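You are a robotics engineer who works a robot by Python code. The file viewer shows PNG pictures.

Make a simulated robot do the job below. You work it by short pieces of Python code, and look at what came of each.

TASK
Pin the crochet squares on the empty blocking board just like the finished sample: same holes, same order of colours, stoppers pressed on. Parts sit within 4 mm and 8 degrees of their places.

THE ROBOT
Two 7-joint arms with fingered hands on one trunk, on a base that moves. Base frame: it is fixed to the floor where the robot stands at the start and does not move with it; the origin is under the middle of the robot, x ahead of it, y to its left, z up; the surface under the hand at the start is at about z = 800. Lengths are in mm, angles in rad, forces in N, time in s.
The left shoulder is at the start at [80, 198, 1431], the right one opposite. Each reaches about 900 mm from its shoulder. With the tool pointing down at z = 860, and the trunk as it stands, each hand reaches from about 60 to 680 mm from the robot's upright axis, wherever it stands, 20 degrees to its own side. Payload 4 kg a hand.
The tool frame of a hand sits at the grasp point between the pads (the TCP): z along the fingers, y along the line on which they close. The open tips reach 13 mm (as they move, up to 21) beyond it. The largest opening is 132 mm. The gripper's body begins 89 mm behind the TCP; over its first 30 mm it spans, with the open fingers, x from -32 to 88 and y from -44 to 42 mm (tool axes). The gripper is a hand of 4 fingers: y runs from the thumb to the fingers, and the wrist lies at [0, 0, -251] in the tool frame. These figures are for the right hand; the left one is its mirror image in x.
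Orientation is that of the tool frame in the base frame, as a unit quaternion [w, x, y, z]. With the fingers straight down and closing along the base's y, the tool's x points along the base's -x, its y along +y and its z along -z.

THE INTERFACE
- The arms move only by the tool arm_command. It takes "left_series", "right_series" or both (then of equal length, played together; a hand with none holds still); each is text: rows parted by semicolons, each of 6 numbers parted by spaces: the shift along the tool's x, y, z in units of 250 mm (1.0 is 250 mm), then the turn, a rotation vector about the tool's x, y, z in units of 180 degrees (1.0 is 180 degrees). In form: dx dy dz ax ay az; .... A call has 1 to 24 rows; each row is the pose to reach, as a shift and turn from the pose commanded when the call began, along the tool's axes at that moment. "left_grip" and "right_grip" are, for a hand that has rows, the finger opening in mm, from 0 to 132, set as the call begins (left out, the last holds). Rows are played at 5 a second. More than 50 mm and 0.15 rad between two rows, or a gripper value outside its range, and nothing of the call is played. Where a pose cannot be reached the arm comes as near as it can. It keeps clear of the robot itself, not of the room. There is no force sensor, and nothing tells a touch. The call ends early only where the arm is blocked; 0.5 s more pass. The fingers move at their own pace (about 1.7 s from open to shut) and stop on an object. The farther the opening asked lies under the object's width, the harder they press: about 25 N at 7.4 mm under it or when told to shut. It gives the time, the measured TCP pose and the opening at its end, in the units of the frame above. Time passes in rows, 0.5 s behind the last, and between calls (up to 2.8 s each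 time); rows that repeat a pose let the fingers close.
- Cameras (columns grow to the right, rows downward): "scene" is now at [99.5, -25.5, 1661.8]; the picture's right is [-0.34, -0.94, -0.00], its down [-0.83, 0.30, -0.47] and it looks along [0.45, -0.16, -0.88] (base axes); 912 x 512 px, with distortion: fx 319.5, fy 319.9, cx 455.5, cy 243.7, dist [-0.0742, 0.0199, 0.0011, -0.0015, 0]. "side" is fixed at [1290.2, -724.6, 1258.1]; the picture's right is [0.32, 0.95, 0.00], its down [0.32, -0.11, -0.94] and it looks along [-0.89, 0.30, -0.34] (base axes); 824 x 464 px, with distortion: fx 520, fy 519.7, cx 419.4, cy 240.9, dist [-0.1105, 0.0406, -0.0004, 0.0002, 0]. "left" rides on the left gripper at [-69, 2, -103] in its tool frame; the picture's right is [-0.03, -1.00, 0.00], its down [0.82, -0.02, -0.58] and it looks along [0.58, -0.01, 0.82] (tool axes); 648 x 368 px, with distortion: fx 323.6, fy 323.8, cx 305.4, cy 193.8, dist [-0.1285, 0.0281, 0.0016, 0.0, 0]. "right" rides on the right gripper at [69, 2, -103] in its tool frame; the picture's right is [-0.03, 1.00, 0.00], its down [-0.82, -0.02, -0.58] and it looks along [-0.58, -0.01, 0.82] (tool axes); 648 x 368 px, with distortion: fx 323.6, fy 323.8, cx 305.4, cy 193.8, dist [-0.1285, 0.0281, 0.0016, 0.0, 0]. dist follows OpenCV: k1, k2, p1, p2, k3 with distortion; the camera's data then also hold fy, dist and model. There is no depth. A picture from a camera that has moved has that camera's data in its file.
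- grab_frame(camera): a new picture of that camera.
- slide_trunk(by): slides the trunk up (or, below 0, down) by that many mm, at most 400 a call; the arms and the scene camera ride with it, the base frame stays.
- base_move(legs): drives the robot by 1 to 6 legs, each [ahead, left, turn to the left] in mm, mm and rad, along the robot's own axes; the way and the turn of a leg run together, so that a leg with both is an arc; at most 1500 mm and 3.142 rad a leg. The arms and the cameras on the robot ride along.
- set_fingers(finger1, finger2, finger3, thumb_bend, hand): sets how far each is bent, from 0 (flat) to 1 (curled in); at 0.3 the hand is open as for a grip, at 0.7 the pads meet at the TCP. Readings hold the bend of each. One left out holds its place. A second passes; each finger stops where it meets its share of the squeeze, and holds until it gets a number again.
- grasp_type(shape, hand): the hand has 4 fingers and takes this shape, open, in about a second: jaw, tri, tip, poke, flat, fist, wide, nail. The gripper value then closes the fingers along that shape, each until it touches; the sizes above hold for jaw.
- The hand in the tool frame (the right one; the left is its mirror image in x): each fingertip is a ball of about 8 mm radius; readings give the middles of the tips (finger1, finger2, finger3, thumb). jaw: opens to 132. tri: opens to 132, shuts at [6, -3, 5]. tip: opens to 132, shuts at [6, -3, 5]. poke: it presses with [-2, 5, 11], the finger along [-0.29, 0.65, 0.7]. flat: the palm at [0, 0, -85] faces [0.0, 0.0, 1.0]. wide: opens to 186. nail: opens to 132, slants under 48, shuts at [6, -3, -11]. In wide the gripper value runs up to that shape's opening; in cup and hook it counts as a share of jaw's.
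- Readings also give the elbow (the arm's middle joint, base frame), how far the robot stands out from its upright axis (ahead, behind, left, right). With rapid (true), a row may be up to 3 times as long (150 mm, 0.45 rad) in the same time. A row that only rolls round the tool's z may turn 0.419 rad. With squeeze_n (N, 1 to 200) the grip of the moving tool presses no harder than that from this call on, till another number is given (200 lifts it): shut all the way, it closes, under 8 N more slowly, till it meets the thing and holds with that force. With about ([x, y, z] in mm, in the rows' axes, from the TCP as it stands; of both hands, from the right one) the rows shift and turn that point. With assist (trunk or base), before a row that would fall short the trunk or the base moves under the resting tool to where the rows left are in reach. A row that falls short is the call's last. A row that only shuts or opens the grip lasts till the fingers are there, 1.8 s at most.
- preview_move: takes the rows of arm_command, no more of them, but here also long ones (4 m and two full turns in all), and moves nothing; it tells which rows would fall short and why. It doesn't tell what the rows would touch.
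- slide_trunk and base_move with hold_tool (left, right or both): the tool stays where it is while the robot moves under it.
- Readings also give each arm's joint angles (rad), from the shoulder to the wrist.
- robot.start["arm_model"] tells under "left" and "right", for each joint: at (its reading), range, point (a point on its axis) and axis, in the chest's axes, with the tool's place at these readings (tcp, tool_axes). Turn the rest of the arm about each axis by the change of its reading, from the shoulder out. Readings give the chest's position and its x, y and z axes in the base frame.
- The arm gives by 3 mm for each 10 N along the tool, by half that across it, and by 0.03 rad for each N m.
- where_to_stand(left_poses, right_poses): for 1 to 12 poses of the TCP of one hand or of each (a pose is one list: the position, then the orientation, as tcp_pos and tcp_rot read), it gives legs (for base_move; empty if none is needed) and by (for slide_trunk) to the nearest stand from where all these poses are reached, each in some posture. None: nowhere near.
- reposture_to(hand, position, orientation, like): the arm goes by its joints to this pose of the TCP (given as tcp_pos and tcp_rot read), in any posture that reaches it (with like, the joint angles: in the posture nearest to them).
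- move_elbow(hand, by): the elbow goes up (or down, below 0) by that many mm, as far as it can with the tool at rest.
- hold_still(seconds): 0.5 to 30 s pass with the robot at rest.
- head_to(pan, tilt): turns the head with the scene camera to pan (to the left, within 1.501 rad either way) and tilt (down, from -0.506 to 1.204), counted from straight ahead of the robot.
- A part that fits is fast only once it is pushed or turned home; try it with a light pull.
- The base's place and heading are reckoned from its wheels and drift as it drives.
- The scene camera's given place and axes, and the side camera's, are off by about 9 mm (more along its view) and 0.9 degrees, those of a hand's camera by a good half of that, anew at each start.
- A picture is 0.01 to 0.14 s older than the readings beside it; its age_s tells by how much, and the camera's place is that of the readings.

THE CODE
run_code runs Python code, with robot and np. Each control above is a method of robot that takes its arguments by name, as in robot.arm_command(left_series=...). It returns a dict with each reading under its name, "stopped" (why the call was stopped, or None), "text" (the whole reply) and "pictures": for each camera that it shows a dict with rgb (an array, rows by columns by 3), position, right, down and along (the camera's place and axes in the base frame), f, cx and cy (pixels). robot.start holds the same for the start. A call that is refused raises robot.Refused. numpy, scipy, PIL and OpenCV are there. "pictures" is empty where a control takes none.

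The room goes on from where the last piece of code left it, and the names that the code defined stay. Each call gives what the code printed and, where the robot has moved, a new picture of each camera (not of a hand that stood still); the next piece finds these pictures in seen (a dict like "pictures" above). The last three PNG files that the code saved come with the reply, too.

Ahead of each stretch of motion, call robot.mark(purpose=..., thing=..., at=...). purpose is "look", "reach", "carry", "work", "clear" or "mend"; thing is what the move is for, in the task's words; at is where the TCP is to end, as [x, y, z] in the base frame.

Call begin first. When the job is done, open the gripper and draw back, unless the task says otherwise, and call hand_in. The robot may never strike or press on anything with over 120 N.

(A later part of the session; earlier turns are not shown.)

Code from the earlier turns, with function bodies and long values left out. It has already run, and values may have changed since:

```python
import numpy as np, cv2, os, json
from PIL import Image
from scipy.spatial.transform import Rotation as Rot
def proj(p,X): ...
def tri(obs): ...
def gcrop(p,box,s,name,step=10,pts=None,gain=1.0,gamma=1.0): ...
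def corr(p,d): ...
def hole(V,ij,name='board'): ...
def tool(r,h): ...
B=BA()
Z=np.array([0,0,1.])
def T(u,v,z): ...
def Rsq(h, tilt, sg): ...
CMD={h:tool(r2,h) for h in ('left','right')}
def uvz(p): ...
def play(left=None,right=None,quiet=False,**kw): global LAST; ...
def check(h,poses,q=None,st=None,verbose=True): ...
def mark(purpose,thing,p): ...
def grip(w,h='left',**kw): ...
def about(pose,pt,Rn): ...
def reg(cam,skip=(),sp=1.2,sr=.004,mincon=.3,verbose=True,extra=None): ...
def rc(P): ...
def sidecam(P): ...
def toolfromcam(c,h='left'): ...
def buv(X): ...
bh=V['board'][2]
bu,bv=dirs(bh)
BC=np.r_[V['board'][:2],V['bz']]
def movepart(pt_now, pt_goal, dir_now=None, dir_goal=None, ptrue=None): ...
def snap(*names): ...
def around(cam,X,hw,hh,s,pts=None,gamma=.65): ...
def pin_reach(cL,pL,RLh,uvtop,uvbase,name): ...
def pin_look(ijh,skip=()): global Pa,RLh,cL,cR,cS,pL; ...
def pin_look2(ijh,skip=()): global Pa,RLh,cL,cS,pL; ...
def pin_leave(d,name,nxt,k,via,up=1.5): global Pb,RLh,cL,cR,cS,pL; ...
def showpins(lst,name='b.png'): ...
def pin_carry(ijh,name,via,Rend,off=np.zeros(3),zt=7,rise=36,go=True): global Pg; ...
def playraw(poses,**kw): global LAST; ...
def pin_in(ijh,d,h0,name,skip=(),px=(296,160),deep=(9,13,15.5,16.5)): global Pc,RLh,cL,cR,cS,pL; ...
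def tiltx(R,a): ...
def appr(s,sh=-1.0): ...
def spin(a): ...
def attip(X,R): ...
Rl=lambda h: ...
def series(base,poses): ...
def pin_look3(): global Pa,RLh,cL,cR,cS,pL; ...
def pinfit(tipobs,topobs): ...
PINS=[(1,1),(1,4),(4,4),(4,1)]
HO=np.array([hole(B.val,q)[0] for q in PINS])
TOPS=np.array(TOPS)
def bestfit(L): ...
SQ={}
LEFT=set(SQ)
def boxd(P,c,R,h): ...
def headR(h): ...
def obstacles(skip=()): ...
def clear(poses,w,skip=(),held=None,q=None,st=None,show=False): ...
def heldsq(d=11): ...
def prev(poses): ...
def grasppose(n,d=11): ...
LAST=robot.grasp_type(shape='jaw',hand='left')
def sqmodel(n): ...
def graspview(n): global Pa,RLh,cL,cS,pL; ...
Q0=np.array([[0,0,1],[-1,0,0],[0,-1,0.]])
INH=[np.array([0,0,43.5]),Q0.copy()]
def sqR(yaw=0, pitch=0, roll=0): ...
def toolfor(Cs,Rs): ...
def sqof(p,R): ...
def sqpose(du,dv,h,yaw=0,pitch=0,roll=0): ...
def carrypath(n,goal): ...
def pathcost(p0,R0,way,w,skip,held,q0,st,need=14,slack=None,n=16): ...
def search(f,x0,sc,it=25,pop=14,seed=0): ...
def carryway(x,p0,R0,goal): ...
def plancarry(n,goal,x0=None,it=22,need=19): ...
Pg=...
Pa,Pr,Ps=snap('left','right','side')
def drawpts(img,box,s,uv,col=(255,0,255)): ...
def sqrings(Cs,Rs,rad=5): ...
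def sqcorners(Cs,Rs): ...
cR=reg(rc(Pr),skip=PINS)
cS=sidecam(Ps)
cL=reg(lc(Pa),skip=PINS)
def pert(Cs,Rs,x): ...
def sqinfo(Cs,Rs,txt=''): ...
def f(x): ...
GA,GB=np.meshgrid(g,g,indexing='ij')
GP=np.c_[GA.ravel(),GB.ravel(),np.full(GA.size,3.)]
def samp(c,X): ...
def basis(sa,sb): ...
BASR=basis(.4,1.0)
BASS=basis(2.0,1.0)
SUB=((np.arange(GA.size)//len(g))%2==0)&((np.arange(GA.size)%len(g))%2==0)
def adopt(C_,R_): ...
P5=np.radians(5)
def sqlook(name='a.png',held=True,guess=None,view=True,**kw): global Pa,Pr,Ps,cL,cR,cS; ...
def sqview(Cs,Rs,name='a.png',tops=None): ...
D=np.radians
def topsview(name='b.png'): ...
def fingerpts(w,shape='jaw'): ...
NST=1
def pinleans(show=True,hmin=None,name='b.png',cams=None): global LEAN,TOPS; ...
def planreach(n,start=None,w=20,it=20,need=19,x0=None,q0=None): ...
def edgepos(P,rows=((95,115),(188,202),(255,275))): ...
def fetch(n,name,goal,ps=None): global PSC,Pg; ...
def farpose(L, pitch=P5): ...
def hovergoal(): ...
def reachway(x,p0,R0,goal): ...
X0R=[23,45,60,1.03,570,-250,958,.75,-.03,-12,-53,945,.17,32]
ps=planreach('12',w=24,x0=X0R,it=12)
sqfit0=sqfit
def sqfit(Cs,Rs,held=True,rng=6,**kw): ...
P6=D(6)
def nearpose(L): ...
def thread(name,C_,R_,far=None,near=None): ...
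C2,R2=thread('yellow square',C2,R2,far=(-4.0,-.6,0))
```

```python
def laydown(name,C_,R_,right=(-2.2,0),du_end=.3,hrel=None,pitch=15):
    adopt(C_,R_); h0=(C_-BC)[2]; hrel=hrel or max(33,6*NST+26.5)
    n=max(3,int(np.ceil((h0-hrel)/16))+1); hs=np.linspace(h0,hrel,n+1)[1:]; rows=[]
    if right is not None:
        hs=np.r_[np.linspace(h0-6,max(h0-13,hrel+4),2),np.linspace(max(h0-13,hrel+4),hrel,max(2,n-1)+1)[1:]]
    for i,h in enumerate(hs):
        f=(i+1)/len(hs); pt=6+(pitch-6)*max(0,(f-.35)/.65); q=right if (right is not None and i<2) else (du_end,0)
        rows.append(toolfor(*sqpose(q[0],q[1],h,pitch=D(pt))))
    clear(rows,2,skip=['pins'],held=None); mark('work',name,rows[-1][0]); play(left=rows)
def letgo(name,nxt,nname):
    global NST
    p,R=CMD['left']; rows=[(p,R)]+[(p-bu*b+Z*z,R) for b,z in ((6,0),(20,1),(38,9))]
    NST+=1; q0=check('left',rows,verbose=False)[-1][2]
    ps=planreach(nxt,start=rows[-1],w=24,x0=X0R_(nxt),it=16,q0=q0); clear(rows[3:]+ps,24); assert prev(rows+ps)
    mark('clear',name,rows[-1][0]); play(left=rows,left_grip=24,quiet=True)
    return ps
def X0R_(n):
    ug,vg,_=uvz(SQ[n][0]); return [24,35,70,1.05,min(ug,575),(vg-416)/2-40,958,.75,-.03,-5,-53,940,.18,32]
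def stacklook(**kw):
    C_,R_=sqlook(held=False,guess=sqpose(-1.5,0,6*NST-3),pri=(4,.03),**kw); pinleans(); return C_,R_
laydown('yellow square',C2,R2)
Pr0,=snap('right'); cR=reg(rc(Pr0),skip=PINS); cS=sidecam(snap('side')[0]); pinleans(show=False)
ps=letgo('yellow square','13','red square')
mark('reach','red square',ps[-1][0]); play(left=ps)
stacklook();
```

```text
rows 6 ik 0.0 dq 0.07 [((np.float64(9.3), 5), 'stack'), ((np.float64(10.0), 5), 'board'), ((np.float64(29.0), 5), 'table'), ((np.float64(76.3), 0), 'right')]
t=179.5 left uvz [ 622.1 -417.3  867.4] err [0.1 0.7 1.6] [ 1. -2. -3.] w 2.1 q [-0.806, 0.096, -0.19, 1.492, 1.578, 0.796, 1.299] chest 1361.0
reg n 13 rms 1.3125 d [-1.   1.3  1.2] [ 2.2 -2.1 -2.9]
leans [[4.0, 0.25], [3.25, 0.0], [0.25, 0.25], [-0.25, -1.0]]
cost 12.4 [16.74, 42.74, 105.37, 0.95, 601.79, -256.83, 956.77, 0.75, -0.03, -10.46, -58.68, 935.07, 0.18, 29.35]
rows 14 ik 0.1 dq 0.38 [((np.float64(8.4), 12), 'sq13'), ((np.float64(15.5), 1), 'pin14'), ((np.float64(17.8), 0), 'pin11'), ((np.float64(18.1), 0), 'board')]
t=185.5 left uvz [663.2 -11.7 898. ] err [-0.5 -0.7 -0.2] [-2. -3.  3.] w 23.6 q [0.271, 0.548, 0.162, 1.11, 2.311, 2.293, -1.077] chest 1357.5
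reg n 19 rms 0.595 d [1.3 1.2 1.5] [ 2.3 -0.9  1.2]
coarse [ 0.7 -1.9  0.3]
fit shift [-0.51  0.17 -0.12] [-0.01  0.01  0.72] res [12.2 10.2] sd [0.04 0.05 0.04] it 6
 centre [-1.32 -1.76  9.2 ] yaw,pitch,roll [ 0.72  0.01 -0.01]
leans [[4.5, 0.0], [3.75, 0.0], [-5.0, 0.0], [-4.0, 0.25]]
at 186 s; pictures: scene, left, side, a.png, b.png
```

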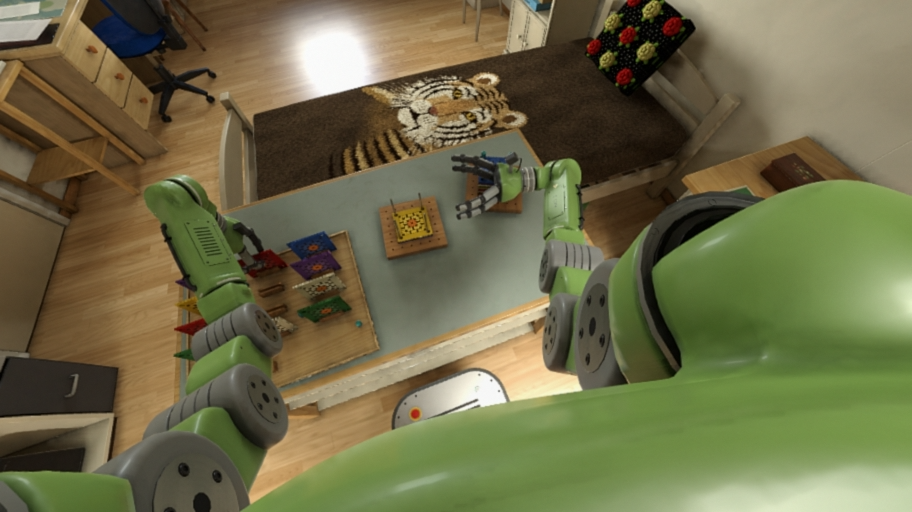

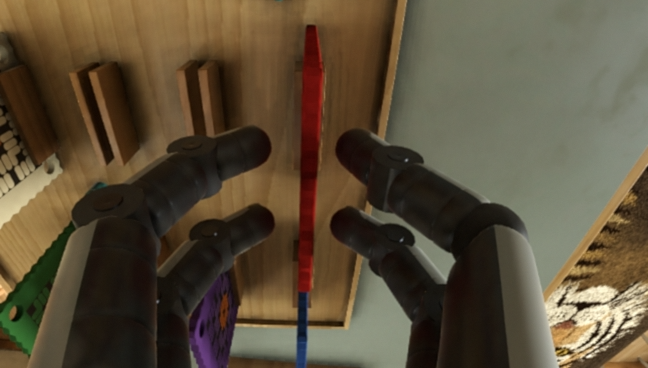

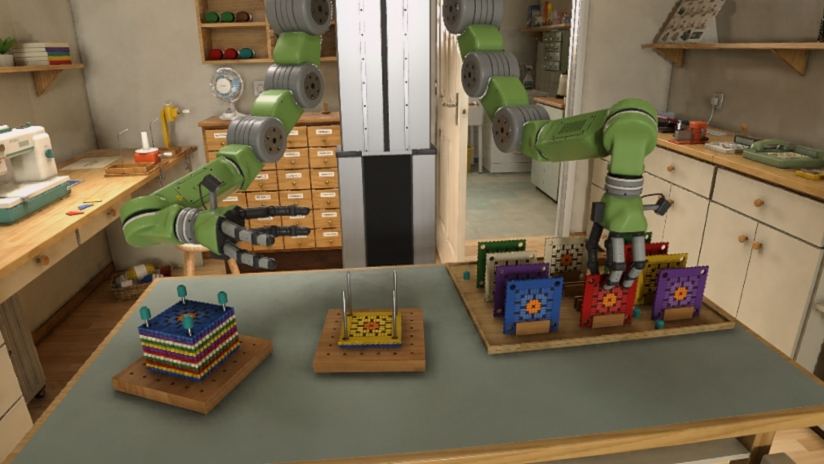

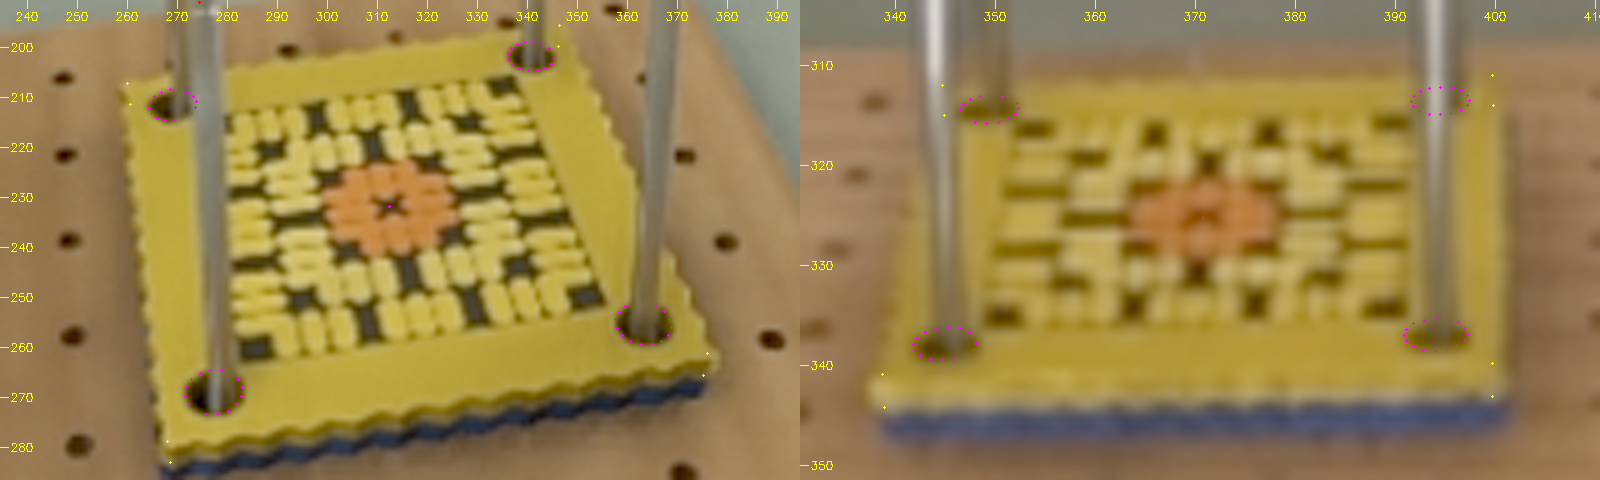

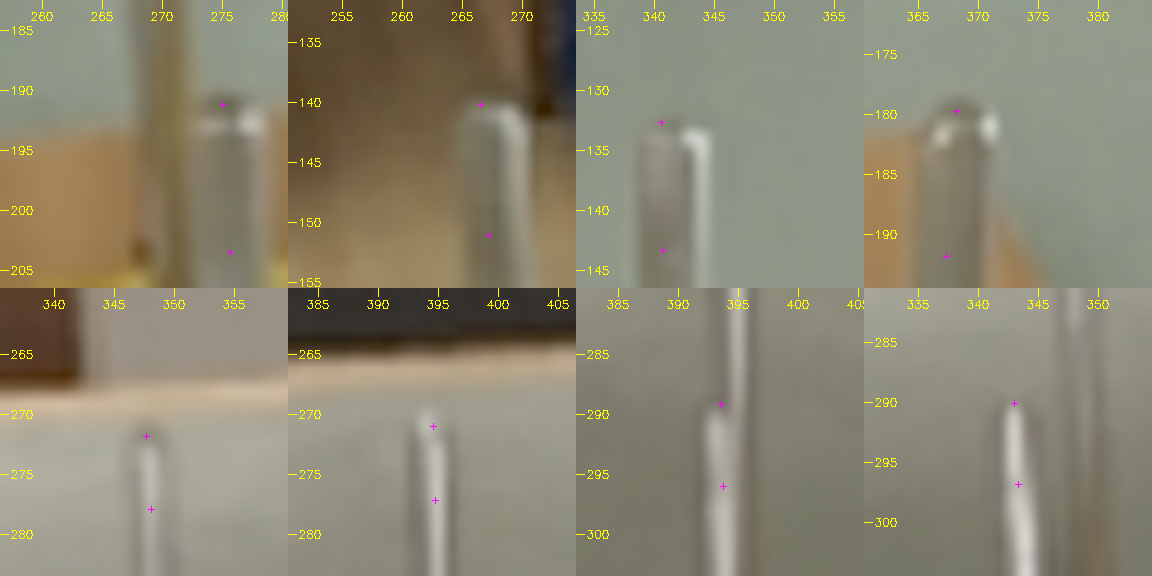

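```python
def hidden(cam,boxes):
    out=[]
    for i in range(6):
        for j in range(6):
            h=hole(B.val,(i,j))[0]; P=h+np.outer(np.linspace(0,.9,120),cam['position']-h)
            if (1<=i<=4 and 1<=j<=4) or any(boxd(P,*b).min()<5 for b in boxes): out.append((i,j))
    return out
def regR(Pr,heldpose=None):
    c=rc(Pr); bx=[(BC+Z*3*NST,headR(bh),np.array([52,52,3*NST+1]))]
    if heldpose is not None: bx.append((heldpose[0],heldpose[1],np.array([51,51,4.])))
    pl,Rl_=CMD['left']; bx.append((pl+Rl_@[0,0,-60],Rl_,np.array([28,46,70.])))
    return reg(corr(c,DR),skip=hidden(c,bx),sp=.8,sr=.002)
DR=np.array([-.65,1.0,1.35,.0032,-.0005,-.0025])
def sqlook(name='a.png',held=True,guess=None,view=True,**kw):
    global cR,cS,cL,Pa,Pr,Ps
    Pa,Pr,Ps=snap('left','right','side'); gs=guess or sqof(*CMD['left']); cR=regR(Pr,gs if held else None); cS=sidecam(Ps)
    C_,R_=sqfit(*gs,held=held,**kw)
    if view: sqview(C_,R_,name,tops=TOPS)
    return C_,R_
stacklook(view=False)
def hovergoal():
    INH[0]=np.array([-2.0,2.0,41.5]); INH[1]=Q0.copy(); du,dv,yaw=farpose(LEAN); return toolfor(*sqpose(du,dv,107.5,yaw=0,pitch=P6))
if fetch('13','red square',hovergoal()): C2,R2=sqlook()
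```

```text
reg n 15 rms 0.17 d [2.  0.2 0.1] [-0.9 -0.2  3.3]
coarse [ 0.7 -1.9  0.3]
fit shift [-0.51  0.18 -0.12] [-0.02  0.01  0.7 ] res [12.4 10.2] sd [0.04 0.04 0.04] it 5
 centre [-1.32 -1.74  9.21] yaw,pitch,roll [ 0.7   0.01 -0.02]
leans [[4.0, 0.0], [3.75, 0.0], [-5.0, 0.0], [-4.0, 0.0]]
edge at [309, 307, 304] square in tool [-2.2 -0.4 42.8]
cost 13.4 [18.86, 26.53, -63.19, 996.18, 0.25, -0.02, 591.31, -271.27, 995.48, 0.95, -0.03, 35.86, 10.4, 11.98, 1.38]
rows 16 ik 0.1 dq 0.34 [((np.float64(-1.8), 0), 'tray'), ((np.float64(6.1), 15), 'pin44'), ((np.float64(6.5), 15), 'pin11'), ((np.float64(7.1), 15), 'pin41')]
t=187.2 left uvz [662.3  -9.9 896.9] err [-1.4  1.1 -1.3] [-3. -0.  0.] w 1.4 q [0.271, 0.55, 0.162, 1.108, 2.311, 2.292, -1.079] chest 1357.5
t=191.4 left uvz [ 615.3 -416.1  933.5] err [ 0.7  2.3 -0.5] [ 2. -3. -2.] w 1.1 q [-0.838, 0.017, -0.136, 1.616, 1.417, 0.85, 1.344] chest 1356.5
[[-17.4, 8.7, 3.7], [17.7, 8.6, 5.1], [17.5, -7.3, 4.6], [-18.1, -7.3, 5.5]]
reg n 12 rms 0.1 d [ 0.7 -0.3  0.2] [-0.9  0.1  1.9]
coarse [ 0.   0.8 -1.3]
fit shift [-0.31 -0.09 -0.06] [-0.75 -0.43  0.26] res [7.3 7.4] sd [0.04 0.08 0.05] it 6
 centre [ -4.4    0.26 106.11] yaw,pitch,roll [ 0.18  5.57 -0.75]
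at 191 s; pictures: scene, left, side, b.png, c.png, a.png
```

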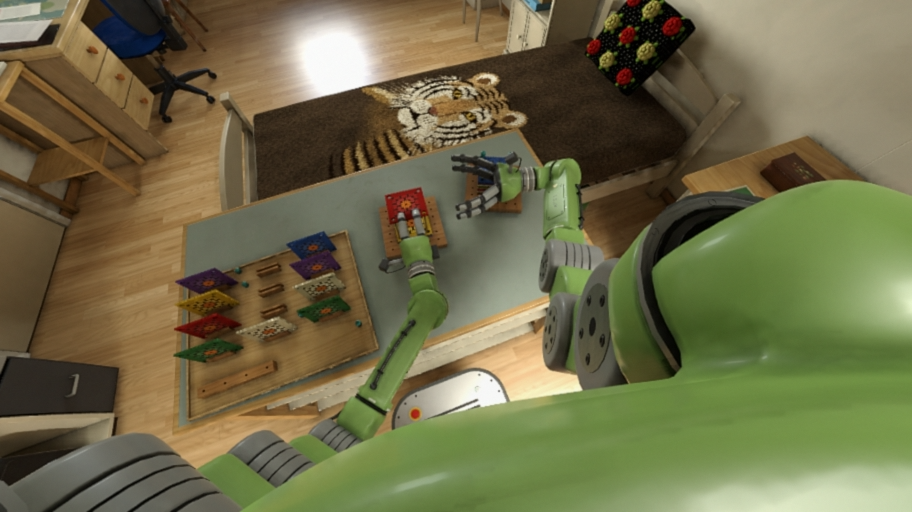

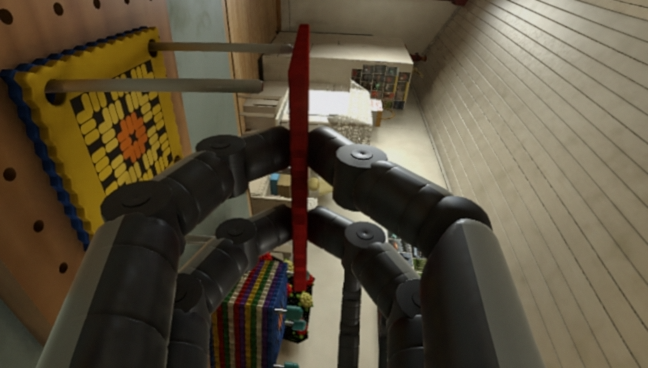

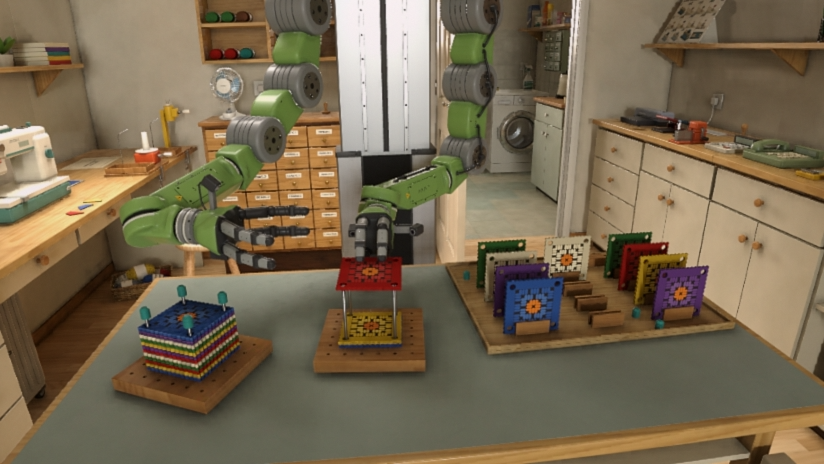

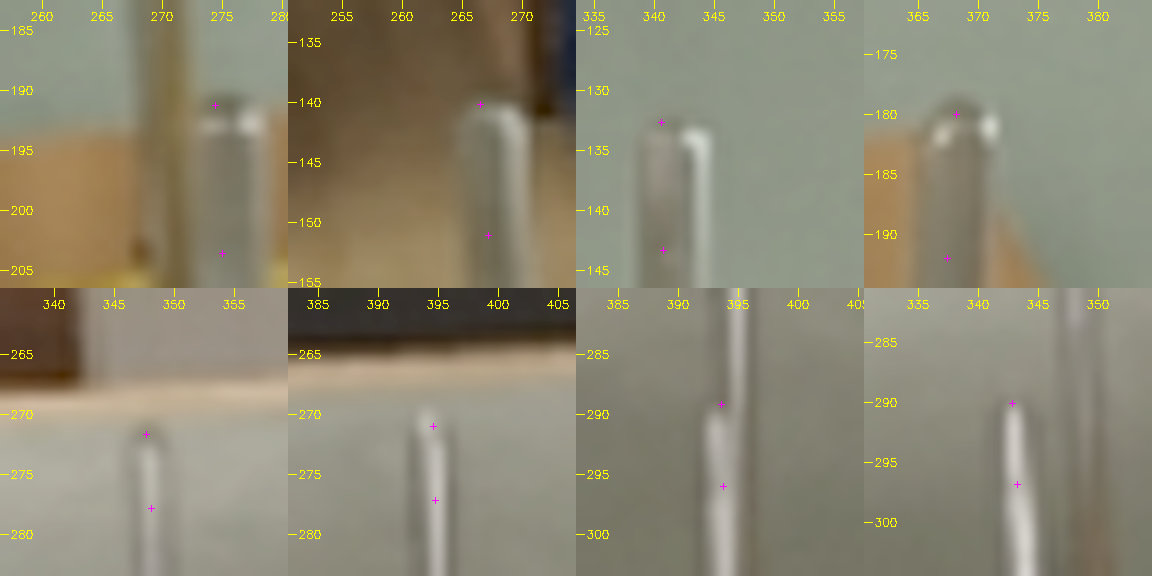

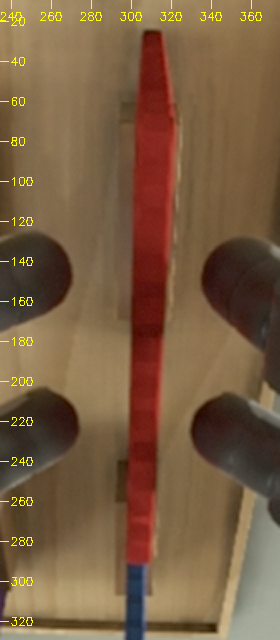

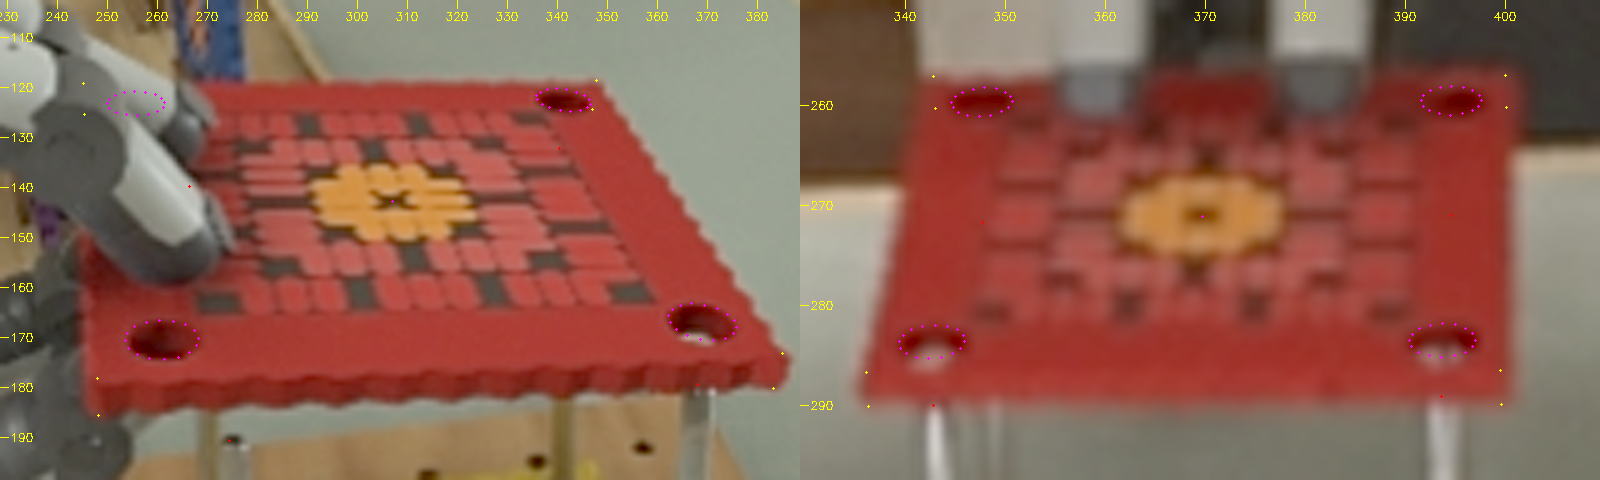

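```python
def threaded(C_,R_,h=87):
    e=np.degrees(Rot.from_matrix(headR(bh).T@R_).as_euler('ZYX')); ok=abs((C_-BC)[2]-h)<2.6 and abs(e[1]-6)<1.3 and abs(e[2])<1.2
    print('threaded',ok); return ok
def laydown(name,C_,R_,du_end=.8,hrel=None,pitch=15,dv_end=.3):
    adopt(C_,R_); c0=buv(C_)-buv(BC); h0=c0[2]; hrel=hrel or max(33,6*NST+26.5)
    n=max(2,int(np.ceil((h0-hrel)/18))+1); fs=np.sin(np.linspace(0,np.pi/2,n+1)[1:])*.5+np.linspace(0,1,n+1)[1:]*.5; rows=[]
    for f in fs:
        g_=min(1,f*2.2); rows.append(toolfor(*sqpose(c0[0]+(du_end-c0[0])*g_,c0[1]+(dv_end-c0[1])*g_,h0+(hrel-h0)*f,pitch=D(6+(pitch-6)*f))))
    clear(rows,2,skip=['pins'],held=None); mark('work',name,rows[-1][0]); play(left=rows)
def letgo(name,nxt,nname):
    global NST
    p,R=CMD['left']; rows=[(p,R)]+[(p-bu*b+Z*z,R) for b,z in ((6,0),(20,1),(38,9))]
    NST+=1; q0=check('left',rows,verbose=False)[-1][2]
    ps=planreach(nxt,start=rows[-1],w=24,x0=X0R_(nxt),it=18,q0=q0); o=clear(rows[3:]+ps,24)
    if not prev(rows+ps) or max(x[0] for x in o)>1: NST-=1; raise RuntimeError('no path')
    mark('clear',name,rows[-1][0]); play(left=rows,left_grip=24,quiet=True)
    mark('reach',nname,ps[-1][0]); play(left=ps)
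C2,R2=thread('red square',C2,R2,far=(-4.0,0,0),near=(3.8,0,0))
Image.open('a.png').save('c.png')
if threaded(C2,R2):
    laydown('red square',C2,R2); letgo('red square','20','green square'); stacklook()
```

```text
far [-4.  0.  0.] near [3.8 0.  0. ]
t=193.3 left uvz [ 622.7 -418.4  916.3] err [-0.1  1.1  1.1] [ 1. -2.  7.] w 1.1 q [-0.824, 0.056, -0.154, 1.539, 1.372, 0.833, 1.412] chest 1356.5
reg n 12 rms 0.2 d [ 0.7 -0.5  0.4] [-0.3  0.4  1.7]
coarse [-0.2  0.6  1.5]
fit shift [-0.08 -0.59 -0.22] [-0.28  0.06  0.3 ] res [7.1 8.7] sd [0.05 0.08 0.06] it 8
 centre [ 3.5  -0.   88.32] yaw,pitch,roll [ 0.27  6.06 -0.28]
threaded True
rows 4 ik 0.0 dq 0.08 [((np.float64(8.9), 3), 'stack'), ((np.float64(15.1), 3), 'board'), ((np.float64(34.3), 3), 'table'), ((np.float64(74.9), 0), 'right')]
t=194.5 left uvz [ 621.4 -417.4  872.5] err [-0.3  1.5  1. ] [ 2. -2.  5.] w 1.0 q [-0.806, 0.07, -0.147, 1.503, 1.602, 0.805, 1.248] chest 1356.5
cost 15.9 [27.57, 19.31, 82.83, 1.11, 522.39, -203.15, 963.02, 0.68, -0.07, 1.25, -95.59, 933.34, 0.07, 22.63]
rows 17 ik 0.1 dq 0.31 [((np.float64(8.6), 16), 'sq20'), ((np.float64(14.8), 16), 'sq21'), ((np.float64(17.5), 0), 'pin11'), ((np.float64(19.3), 11), 'sq10')]
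t=201.4 left uvz [474.1 126.8 898.4] err [0.1 2.6 0.2] [-1. -4.  3.] w 22.5 q [0.712, 0.08, 0.464, 1.433, 2.082, 2.599, -1.751] chest 1355.1
reg n 11 rms 0.0775 d [ 0.2  0.1 -0.1] [-0.5 -0.2  0.4]
coarse [1.  1.7 0.2]
fit shift [ 0.34 -0.17 -0.04] [0.07 0.01 1.64] res [6.6 7.2] sd [0.04 0.06 0.06] it 6
 centre [-0.12  1.55 15.19] yaw,pitch,roll [1.64 0.01 0.07]
leans [[4.75, 0.25], [2.0, 0.25], [-3.5, 2.25], [-3.0, 2.5]]
at 201 s; pictures: scene, left, side, c.png, a.png, b.png
```

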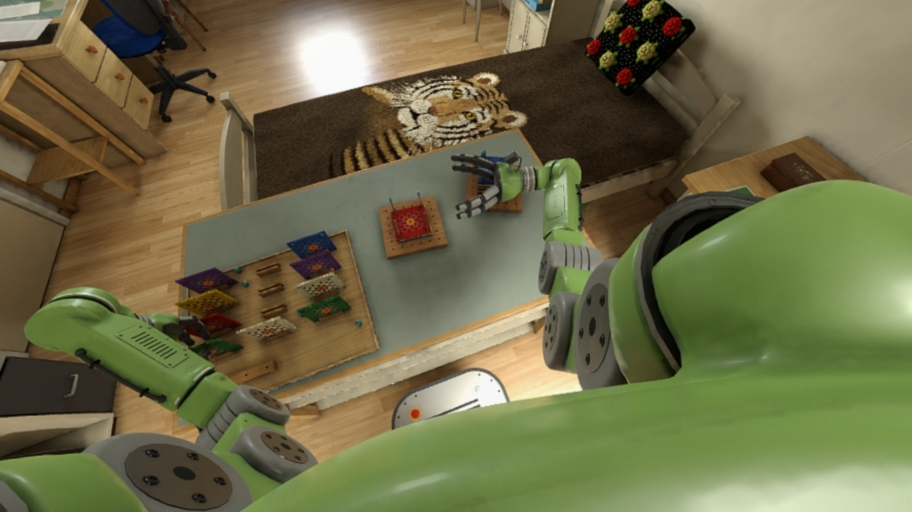

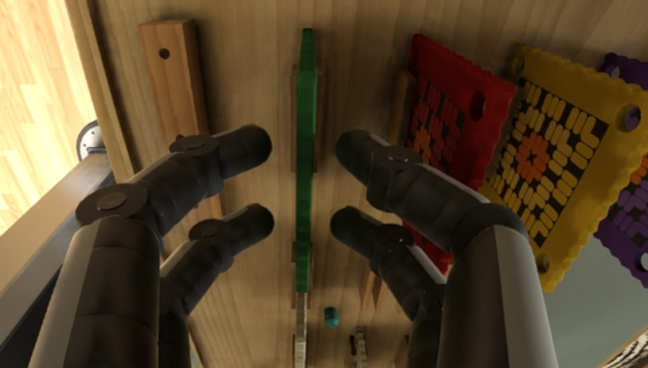

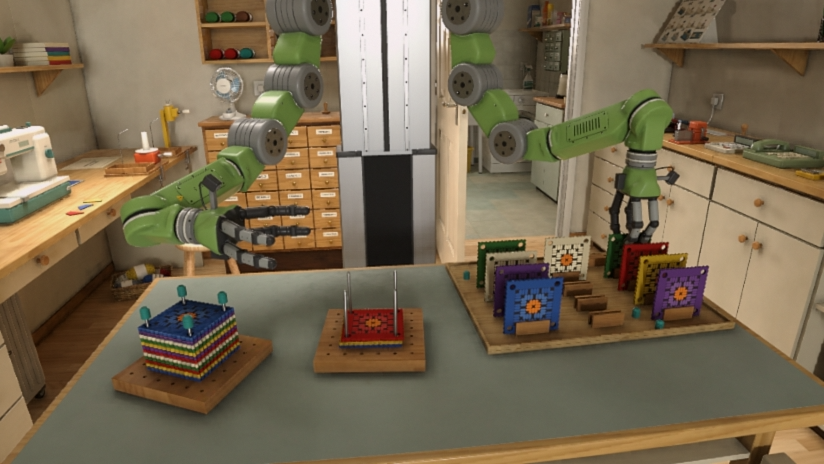

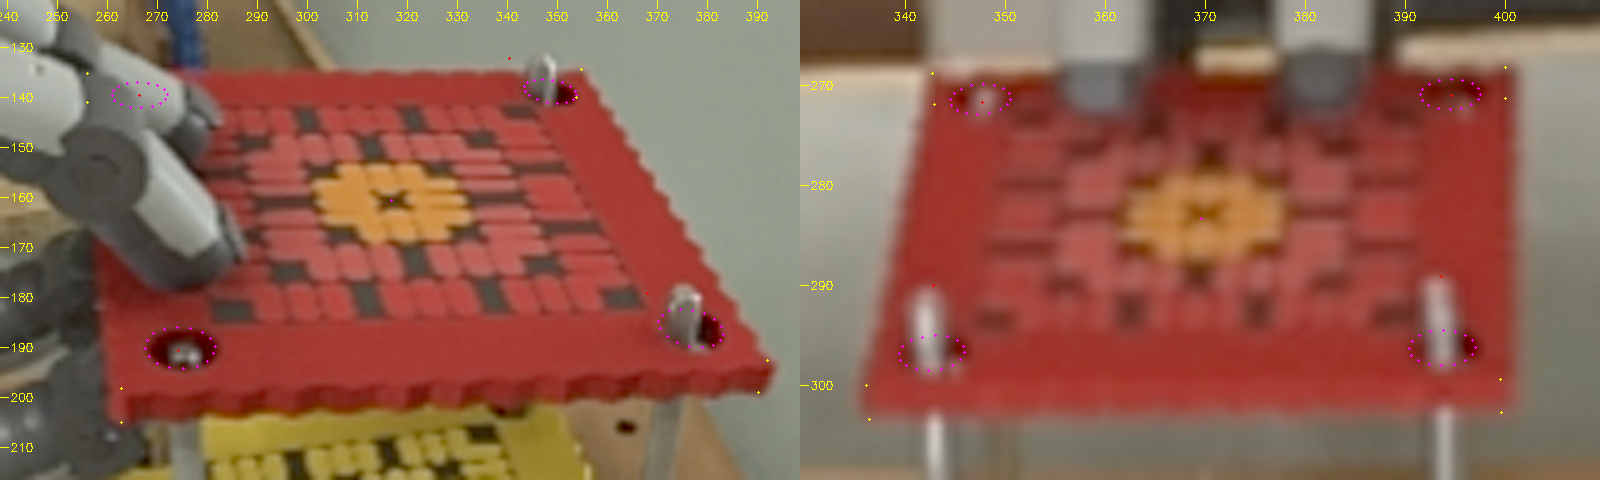

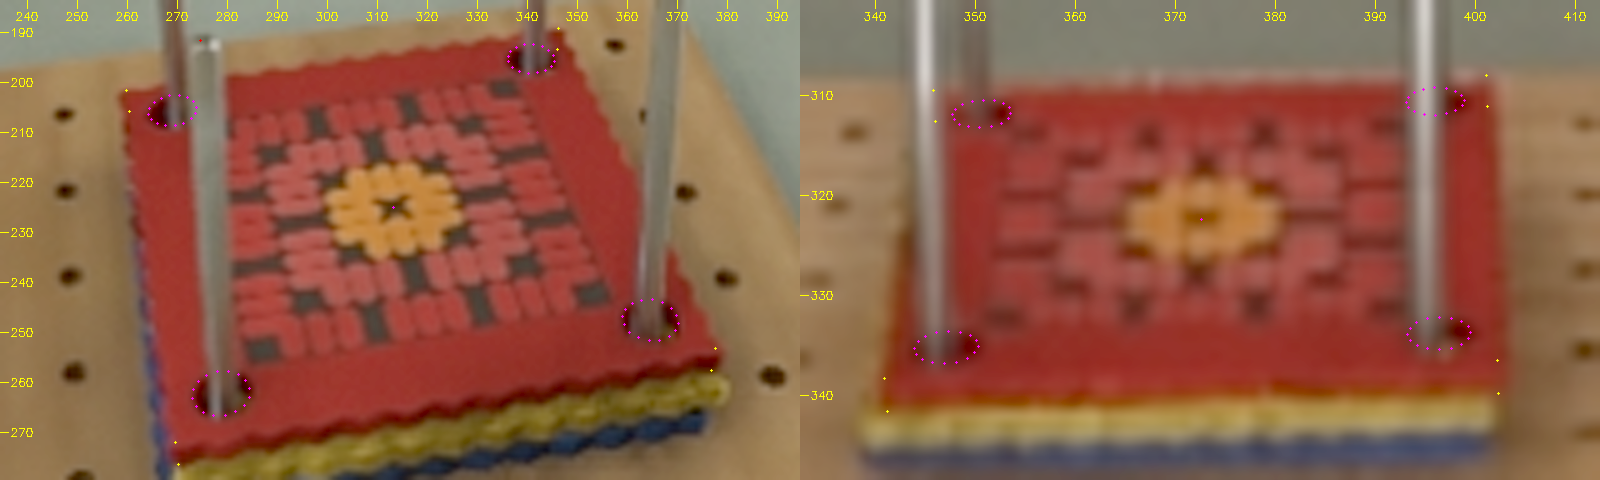

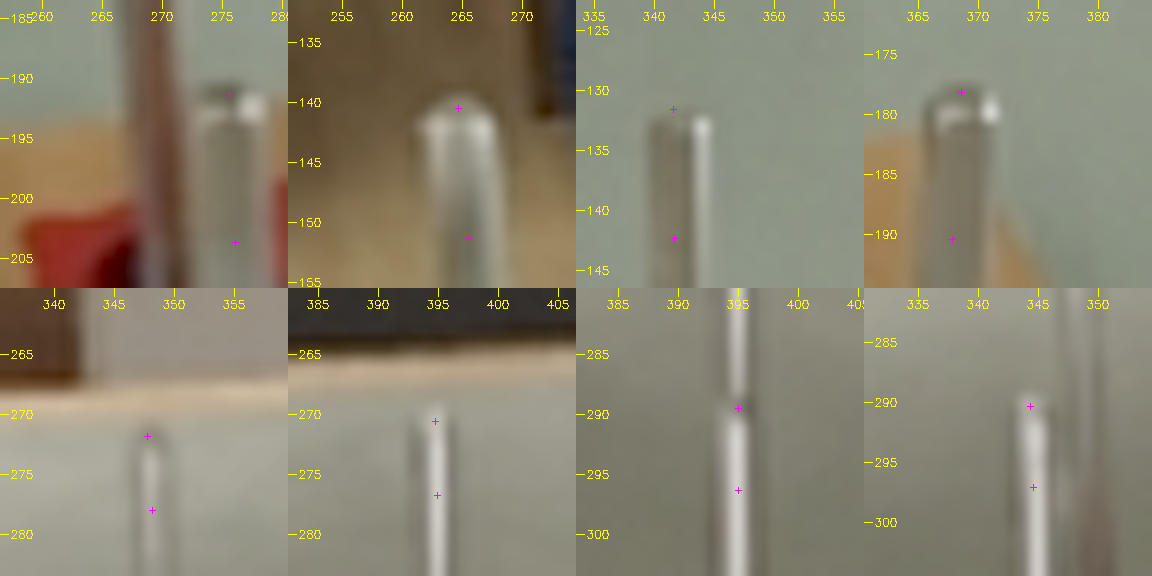

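```python
def cycle(n,name,nxt,nname,far=None,near=None):
    global C2,R2
    if not fetch(n,name,hovergoal()): return
    C2,R2=sqlook(); d=C2-sqof(*CMD['left'])[0]
    if np.abs(d).max()>4: print('off',d); return
    a=np.array(Image.open('a.png'))
    C2,R2=thread(name,C2,R2,far=far,near=near); Image.fromarray(np.vstack([a,np.array(Image.open('a.png'))])).resize((1200,720)).save('c.png')
    if threaded(C2,R2):
        laydown(name,C2,R2)
        if nxt: letgo(name,nxt,nname); stacklook()
cycle('20','green square','10','white square')
```

```text
edge at [306, 303, 301] square in tool [ 1.1  0.3 43.2]
cost 18.0 [21.43, 14.31, -59.0, 992.89, 0.27, 0.08, 498.23, -117.98, 1016.45, 0.51, 0.0, 8.79, 3.06, 23.33, 1.41]
rows 19 ik 0.1 dq 0.29 [((np.float64(-1.8), 0), 'tray'), ((np.float64(6.3), 18), 'pin41'), ((np.float64(6.3), 18), 'pin44'), ((np.float64(8.5), 18), 'pin14')]
t=202.7 left uvz [472.1 125.8 897.6] err [-1.9  1.7 -0.6] [-2. -3.  3.] w 1.5 q [0.712, 0.079, 0.464, 1.433, 2.084, 2.597, -1.749] chest 1355.0
t=207.6 left uvz [ 616.6 -415.   934.8] err [0.5 0.9 0.8] [-2.  6. -4.] w 1.5 q [-0.824, 0.058, -0.225, 1.681, 1.454, 0.829, 1.319] chest 1355.1
[[-18.2, 8.0, 5.7], [18.0, 7.9, 5.2], [18.0, -6.9, 3.8], [-18.6, -8.0, 4.2]]
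reg n 11 rms 0.1175 d [ 0.3  0.5 -0.2] [0.5 0.4 1.8]
coarse [ 0.9 -0.9  1.5]
fit shift [ 0.06 -0.03  0.07] [-0.56 -0.74 -0.77] res [6.2 5.7] sd [0.04 0.06 0.03] it 8
 centre [ -1.91   1.19 109.06] yaw,pitch,roll [-0.82  5.25 -0.56]
far [-2.85  2.12  0.01] near [2.68 1.51 0.03]
t=209.4 left uvz [ 622.7 -416.4  912.1] err [ 2.   1.6 -0.4] [-1. -1.  1.] w 1.5 q [-0.846, 0.119, -0.243, 1.566, 1.367, 0.909, 1.388] chest 1355.1
reg n 9 rms 0.0925 d [ 0.   0.4 -0. ] [ 0.6 -0.   1.9]
coarse [ 0.   0.8 -0.2]
fit shift [-0.14 -0.54 -0.07] [ 0.06 -0.34  0.23] res [6.2 8. ] sd [0.04 0.06 0.04] it 10
 centre [ 2.55  1.8  86.71] yaw,pitch,roll [1.95 5.66 0.05]
threaded True
rows 4 ik 0.0 dq 0.11 [((np.float64(9.0), 3), 'stack'), ((np.float64(21.4), 3), 'board'), ((np.float64(40.4), 3), 'table'), ((np.float64(74.4), 1), 'right')]
t=210.5 left uvz [ 621.3 -416.3  876.1] err [ 1.1  1.8 -0.9] [ 2.  0. -0.] w 1.9 q [-0.813, 0.108, -0.234, 1.583, 1.646, 0.843, 1.189] chest 1355.1
cost 13.5 [15.19, 47.56, 74.93, 0.98, 506.45, -223.25, 954.48, 0.66, 0.02, -15.83, -67.98, 930.99, 0.2, 24.84]
rows 14 ik 0.1 dq 0.35 [((np.float64(8.3), 12), 'sq10'), ((np.float64(18.4), 1), 'pin14'), ((np.float64(18.8), 0), 'pin11'), ((np.float64(19.6), 8), 'sq00')]
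t=216.5 left uvz [477.2 -13.6 898.2] err [-0.2  1.9  0. ] [ 0. -3. -2.] w 23.8 q [0.396, -0.166, 0.52, 1.682, 1.944, 2.756, -1.574] chest 1355.5
reg n 11 rms 0.0925 d [ 1.  -0.2 -0.6] [-0.5 -0.6  1.9]
coarse [-0.1  0.8 -0.3]
fit shift [-0.29 -0.31  0.45] [0.07 0.14 0.28] res [6.3 6.2] sd [0.04 0.05 0.04] it 5
 centre [-1.85  0.45 21.17] yaw,pitch,roll [0.28 0.14 0.07]
leans [[3.75, 1.5], [-0.5, 0.0], [-4.75, 1.25], [-3.5, 3.25]]
at 217 s; pictures: scene, left, side, c.png, a.png, b.png
```

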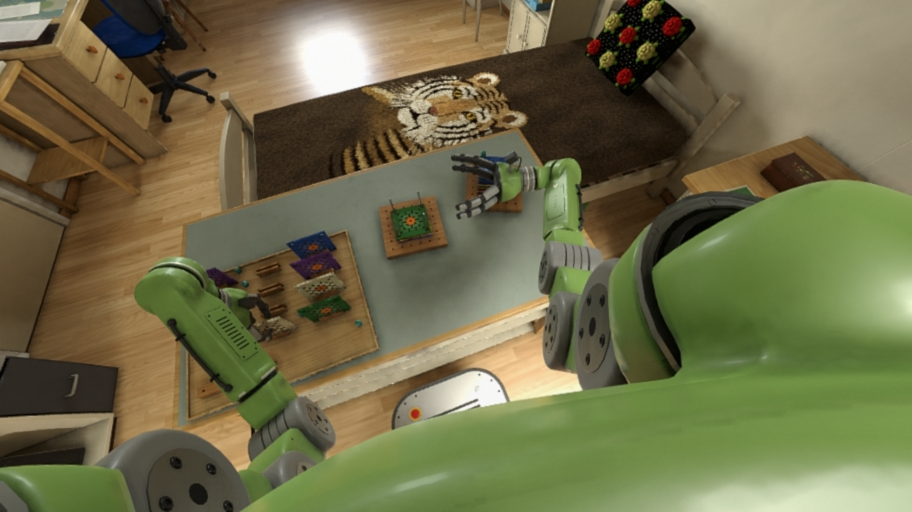

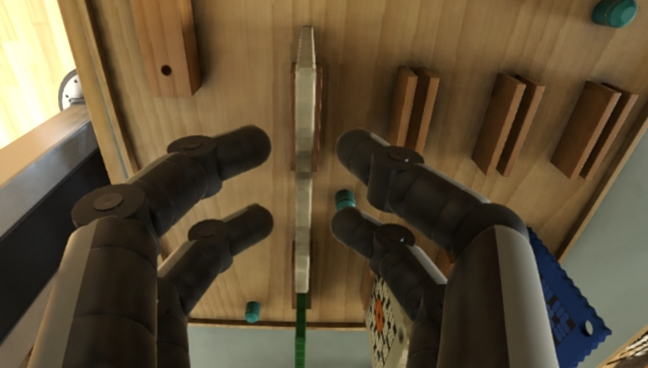

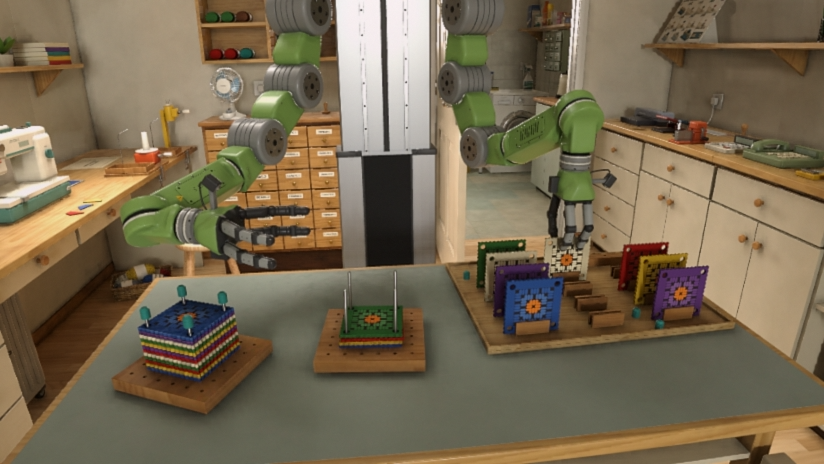

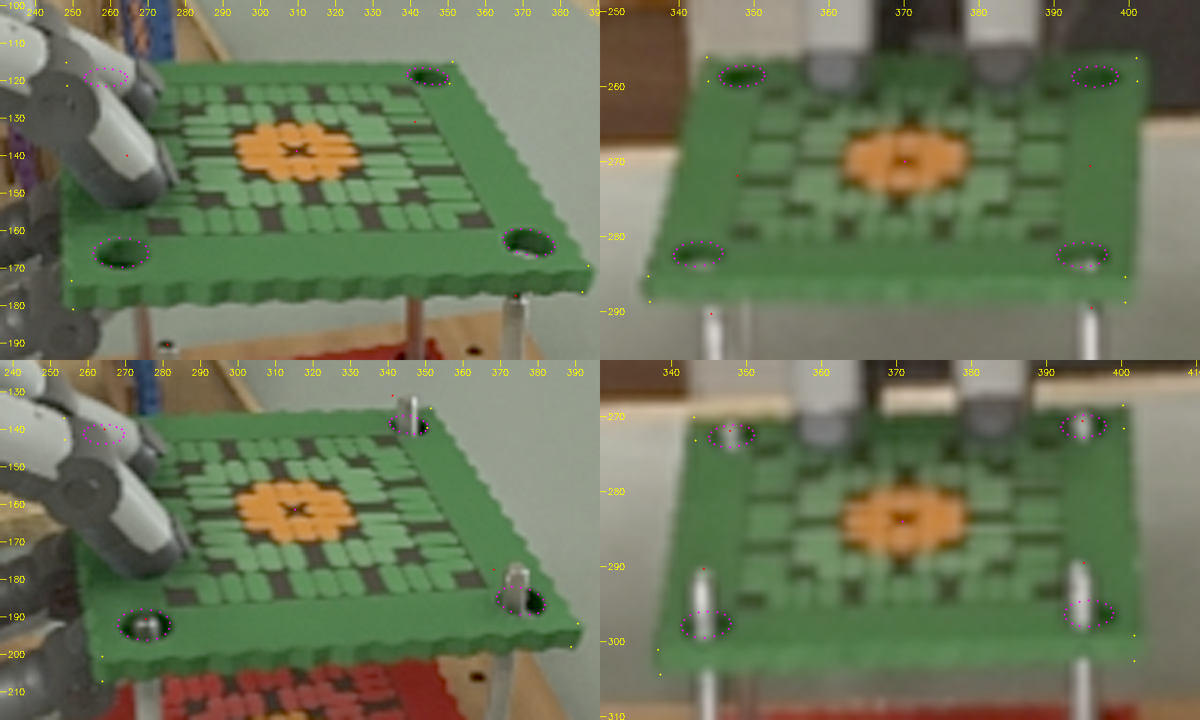

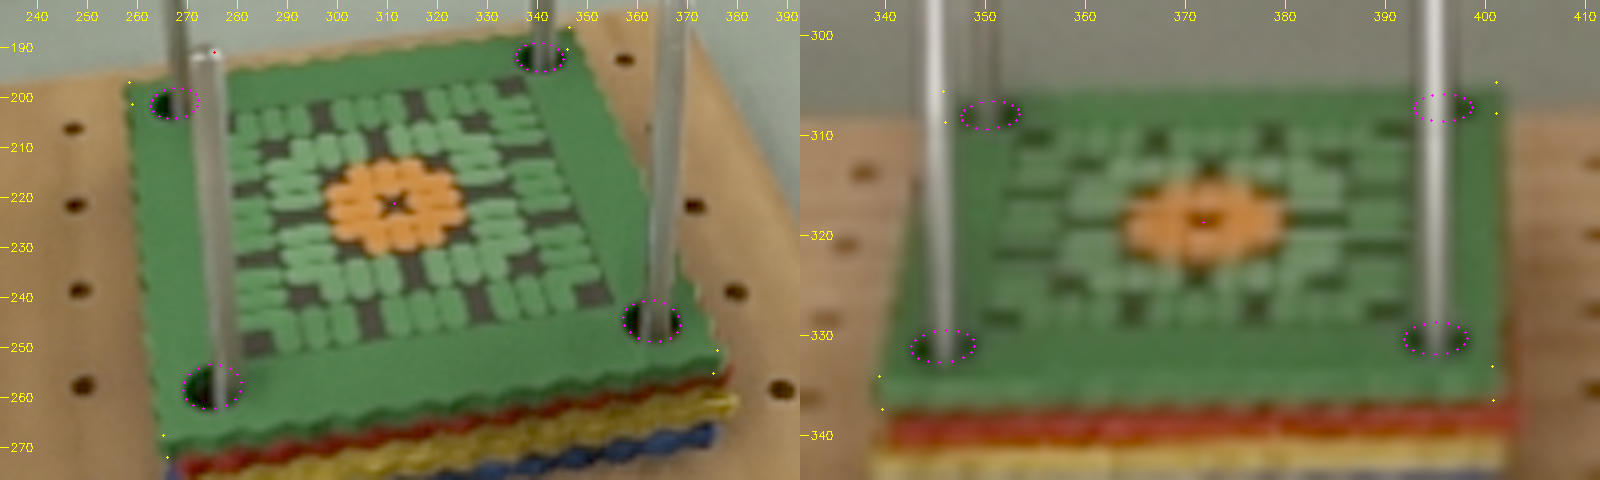

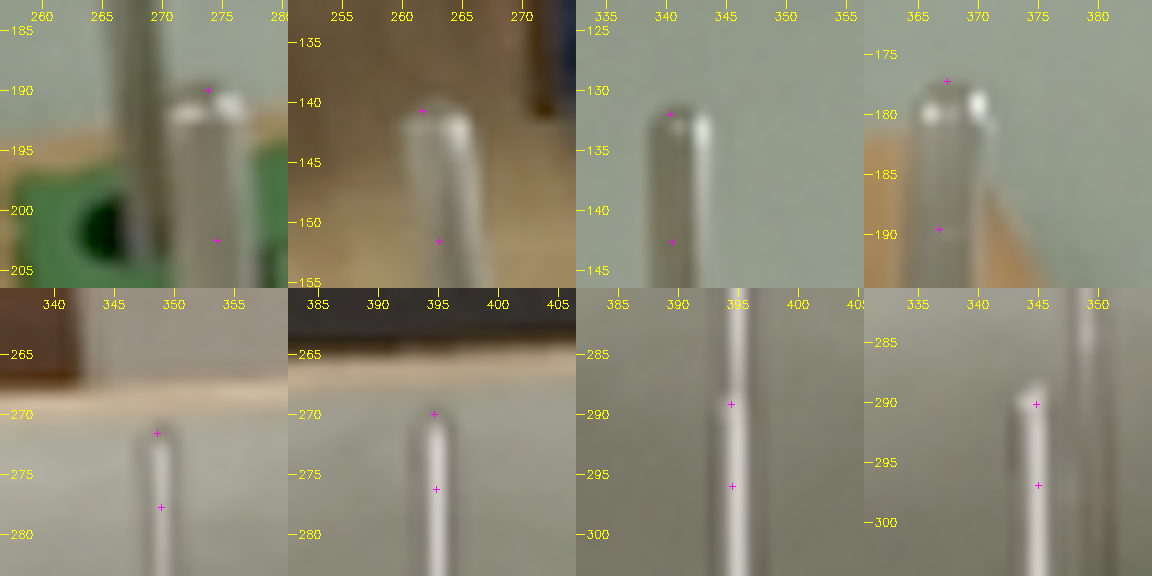

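```python
def setlean(L):
    global LEAN,TOPS
    LEAN=np.array(L,float); TOPS=HO+LEAN@np.array([bu,bv])+Z*95
def stacklook():
    C_,R_=sqlook(held=False,guess=sqpose(-1.5,0,6*NST-3),pri=(4,.03),view=False); pinleans(); return C_,R_
setlean([[3.6,1.5],[0.5,0],[-4.0,1.4],[-3.4,2.6]])
cycle('10','white square','21','red square')
import os; os.remove('a.png') if os.path.exists('a.png') else None
```

```text
edge at [304, 319, 301] square in tool [ 0.4 -0.1 43. ]
cost 15.0 [16.24, 0.84, -45.65, 994.23, 0.39, -0.02, 516.8, -159.86, 1026.56, 0.55, -0.03, 27.84, -4.24, 13.71, 1.43]
rows 17 ik 0.1 dq 0.31 [((np.float64(-1.8), 0), 'tray'), ((np.float64(6.2), 16), 'pin44'), ((np.float64(6.3), 16), 'pin41'), ((np.float64(8.4), 16), 'pin11')]
t=218.1 left uvz [477.4 -13.6 898. ] err [-0.   1.9 -0.2] [ 0. -3. -5.] w 2.1 q [0.396, -0.166, 0.52, 1.681, 1.944, 2.756, -1.574] chest 1355.5
t=222.5 left uvz [ 615.  -416.4  935.8] err [-0.6 -0.   1.8] [ 4.  2. -7.] w 1.9 q [-0.831, 0.051, -0.22, 1.682, 1.443, 0.838, 1.318] chest 1355.7
[[-17.7, 9.2, 4.3], [17.9, 7.8, 5.1], [17.7, -6.9, 4.6], [-17.8, -6.8, 5.7]]
reg n 10 rms 0.1 d [ 0.2  0.6 -0.1] [ 0.9 -0.   0.7]
coarse [-2.   0.7  1.1]
fit shift [ 0.28 -0.02 -0.23] [-0.81 -0.04 -0.2 ] res [13.9 11.9] sd [0.03 0.05 0.03] it 8
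 centre [ -5.02   2.41 108.41] yaw,pitch,roll [-0.28  5.95 -0.82]
far [-3.3   1.7   0.01] near [1.35 1.89 0.03]
t=224.3 left uvz [ 621.9 -418.5  912.1] err [ 0.   0.4 -0.5] [-0.  1. -4.] w 2.2 q [-0.841, 0.113, -0.239, 1.557, 1.34, 0.888, 1.419] chest 1355.7
reg n 8 rms 0.12 d [0.1 0.6 0. ] [ 0.8 -0.2  0.6]
coarse [ 0.8 -0.1 -2.1]
fit shift [-0.47  0.09  0.3 ] [-0.6   0.29  0.01] res [15.8 15.9] sd [0.04 0.06 0.04] it 10
 centre [ 1.72  1.87 85.2 ] yaw,pitch,roll [ 1.66  6.31 -0.59]
threaded True
rows 3 ik 0.0 dq 0.11 [((np.float64(8.5), 2), 'stack'), ((np.float64(26.1), 2), 'board'), ((np.float64(45.8), 2), 'table'), ((np.float64(72.7), 2), 'right')]
t=225.2 left uvz [ 621.6 -418.6  883.6] err [-0.7  0.9 -0.2] [-4. -4.  2.] w 2.2 q [-0.817, 0.108, -0.229, 1.578, 1.607, 0.838, 1.211] chest 1355.7
cost 15.6 [19.3, 35.26, 102.72, 1.07, 553.02, -200.28, 961.95, 0.72, -0.07, -1.6, -101.01, 930.94, 0.09, 27.39]
rows 16 ik 0.1 dq 0.33 [((np.float64(8.5), 14), 'sq21'), ((np.float64(15.1), 15), 'sq22'), ((np.float64(16.6), 0), 'pin11'), ((np.float64(17.4), 1), 'pin14')]
t=231.4 left uvz [535.8 127.6 897.7] err [ 0.3  2.2 -0.5] [-1. -4.  2.] w 24.3 q [0.627, 0.319, 0.281, 1.337, 2.154, 2.51, -1.593] chest 1352.7
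reg n 11 rms 0.115 d [ 1.4 -0.1  0.4] [-1.  -0.4  2.3]
coarse [-1.1 -0.2  0.4]
fit shift [ 0.11 -0.02 -0.26] [-0.07 -0.03  0.08] res [14.3 14.6] sd [0.04 0.05 0.04] it 3
 centre [-2.49 -0.19 27.18] yaw,pitch,roll [ 0.08 -0.03 -0.07]
leans [[0.25, 0.25], [0.25, 0.25], [-4.75, 1.25], [-3.75, 3.0]]
at 231 s; pictures: scene, left, side, c.png, b.png
```

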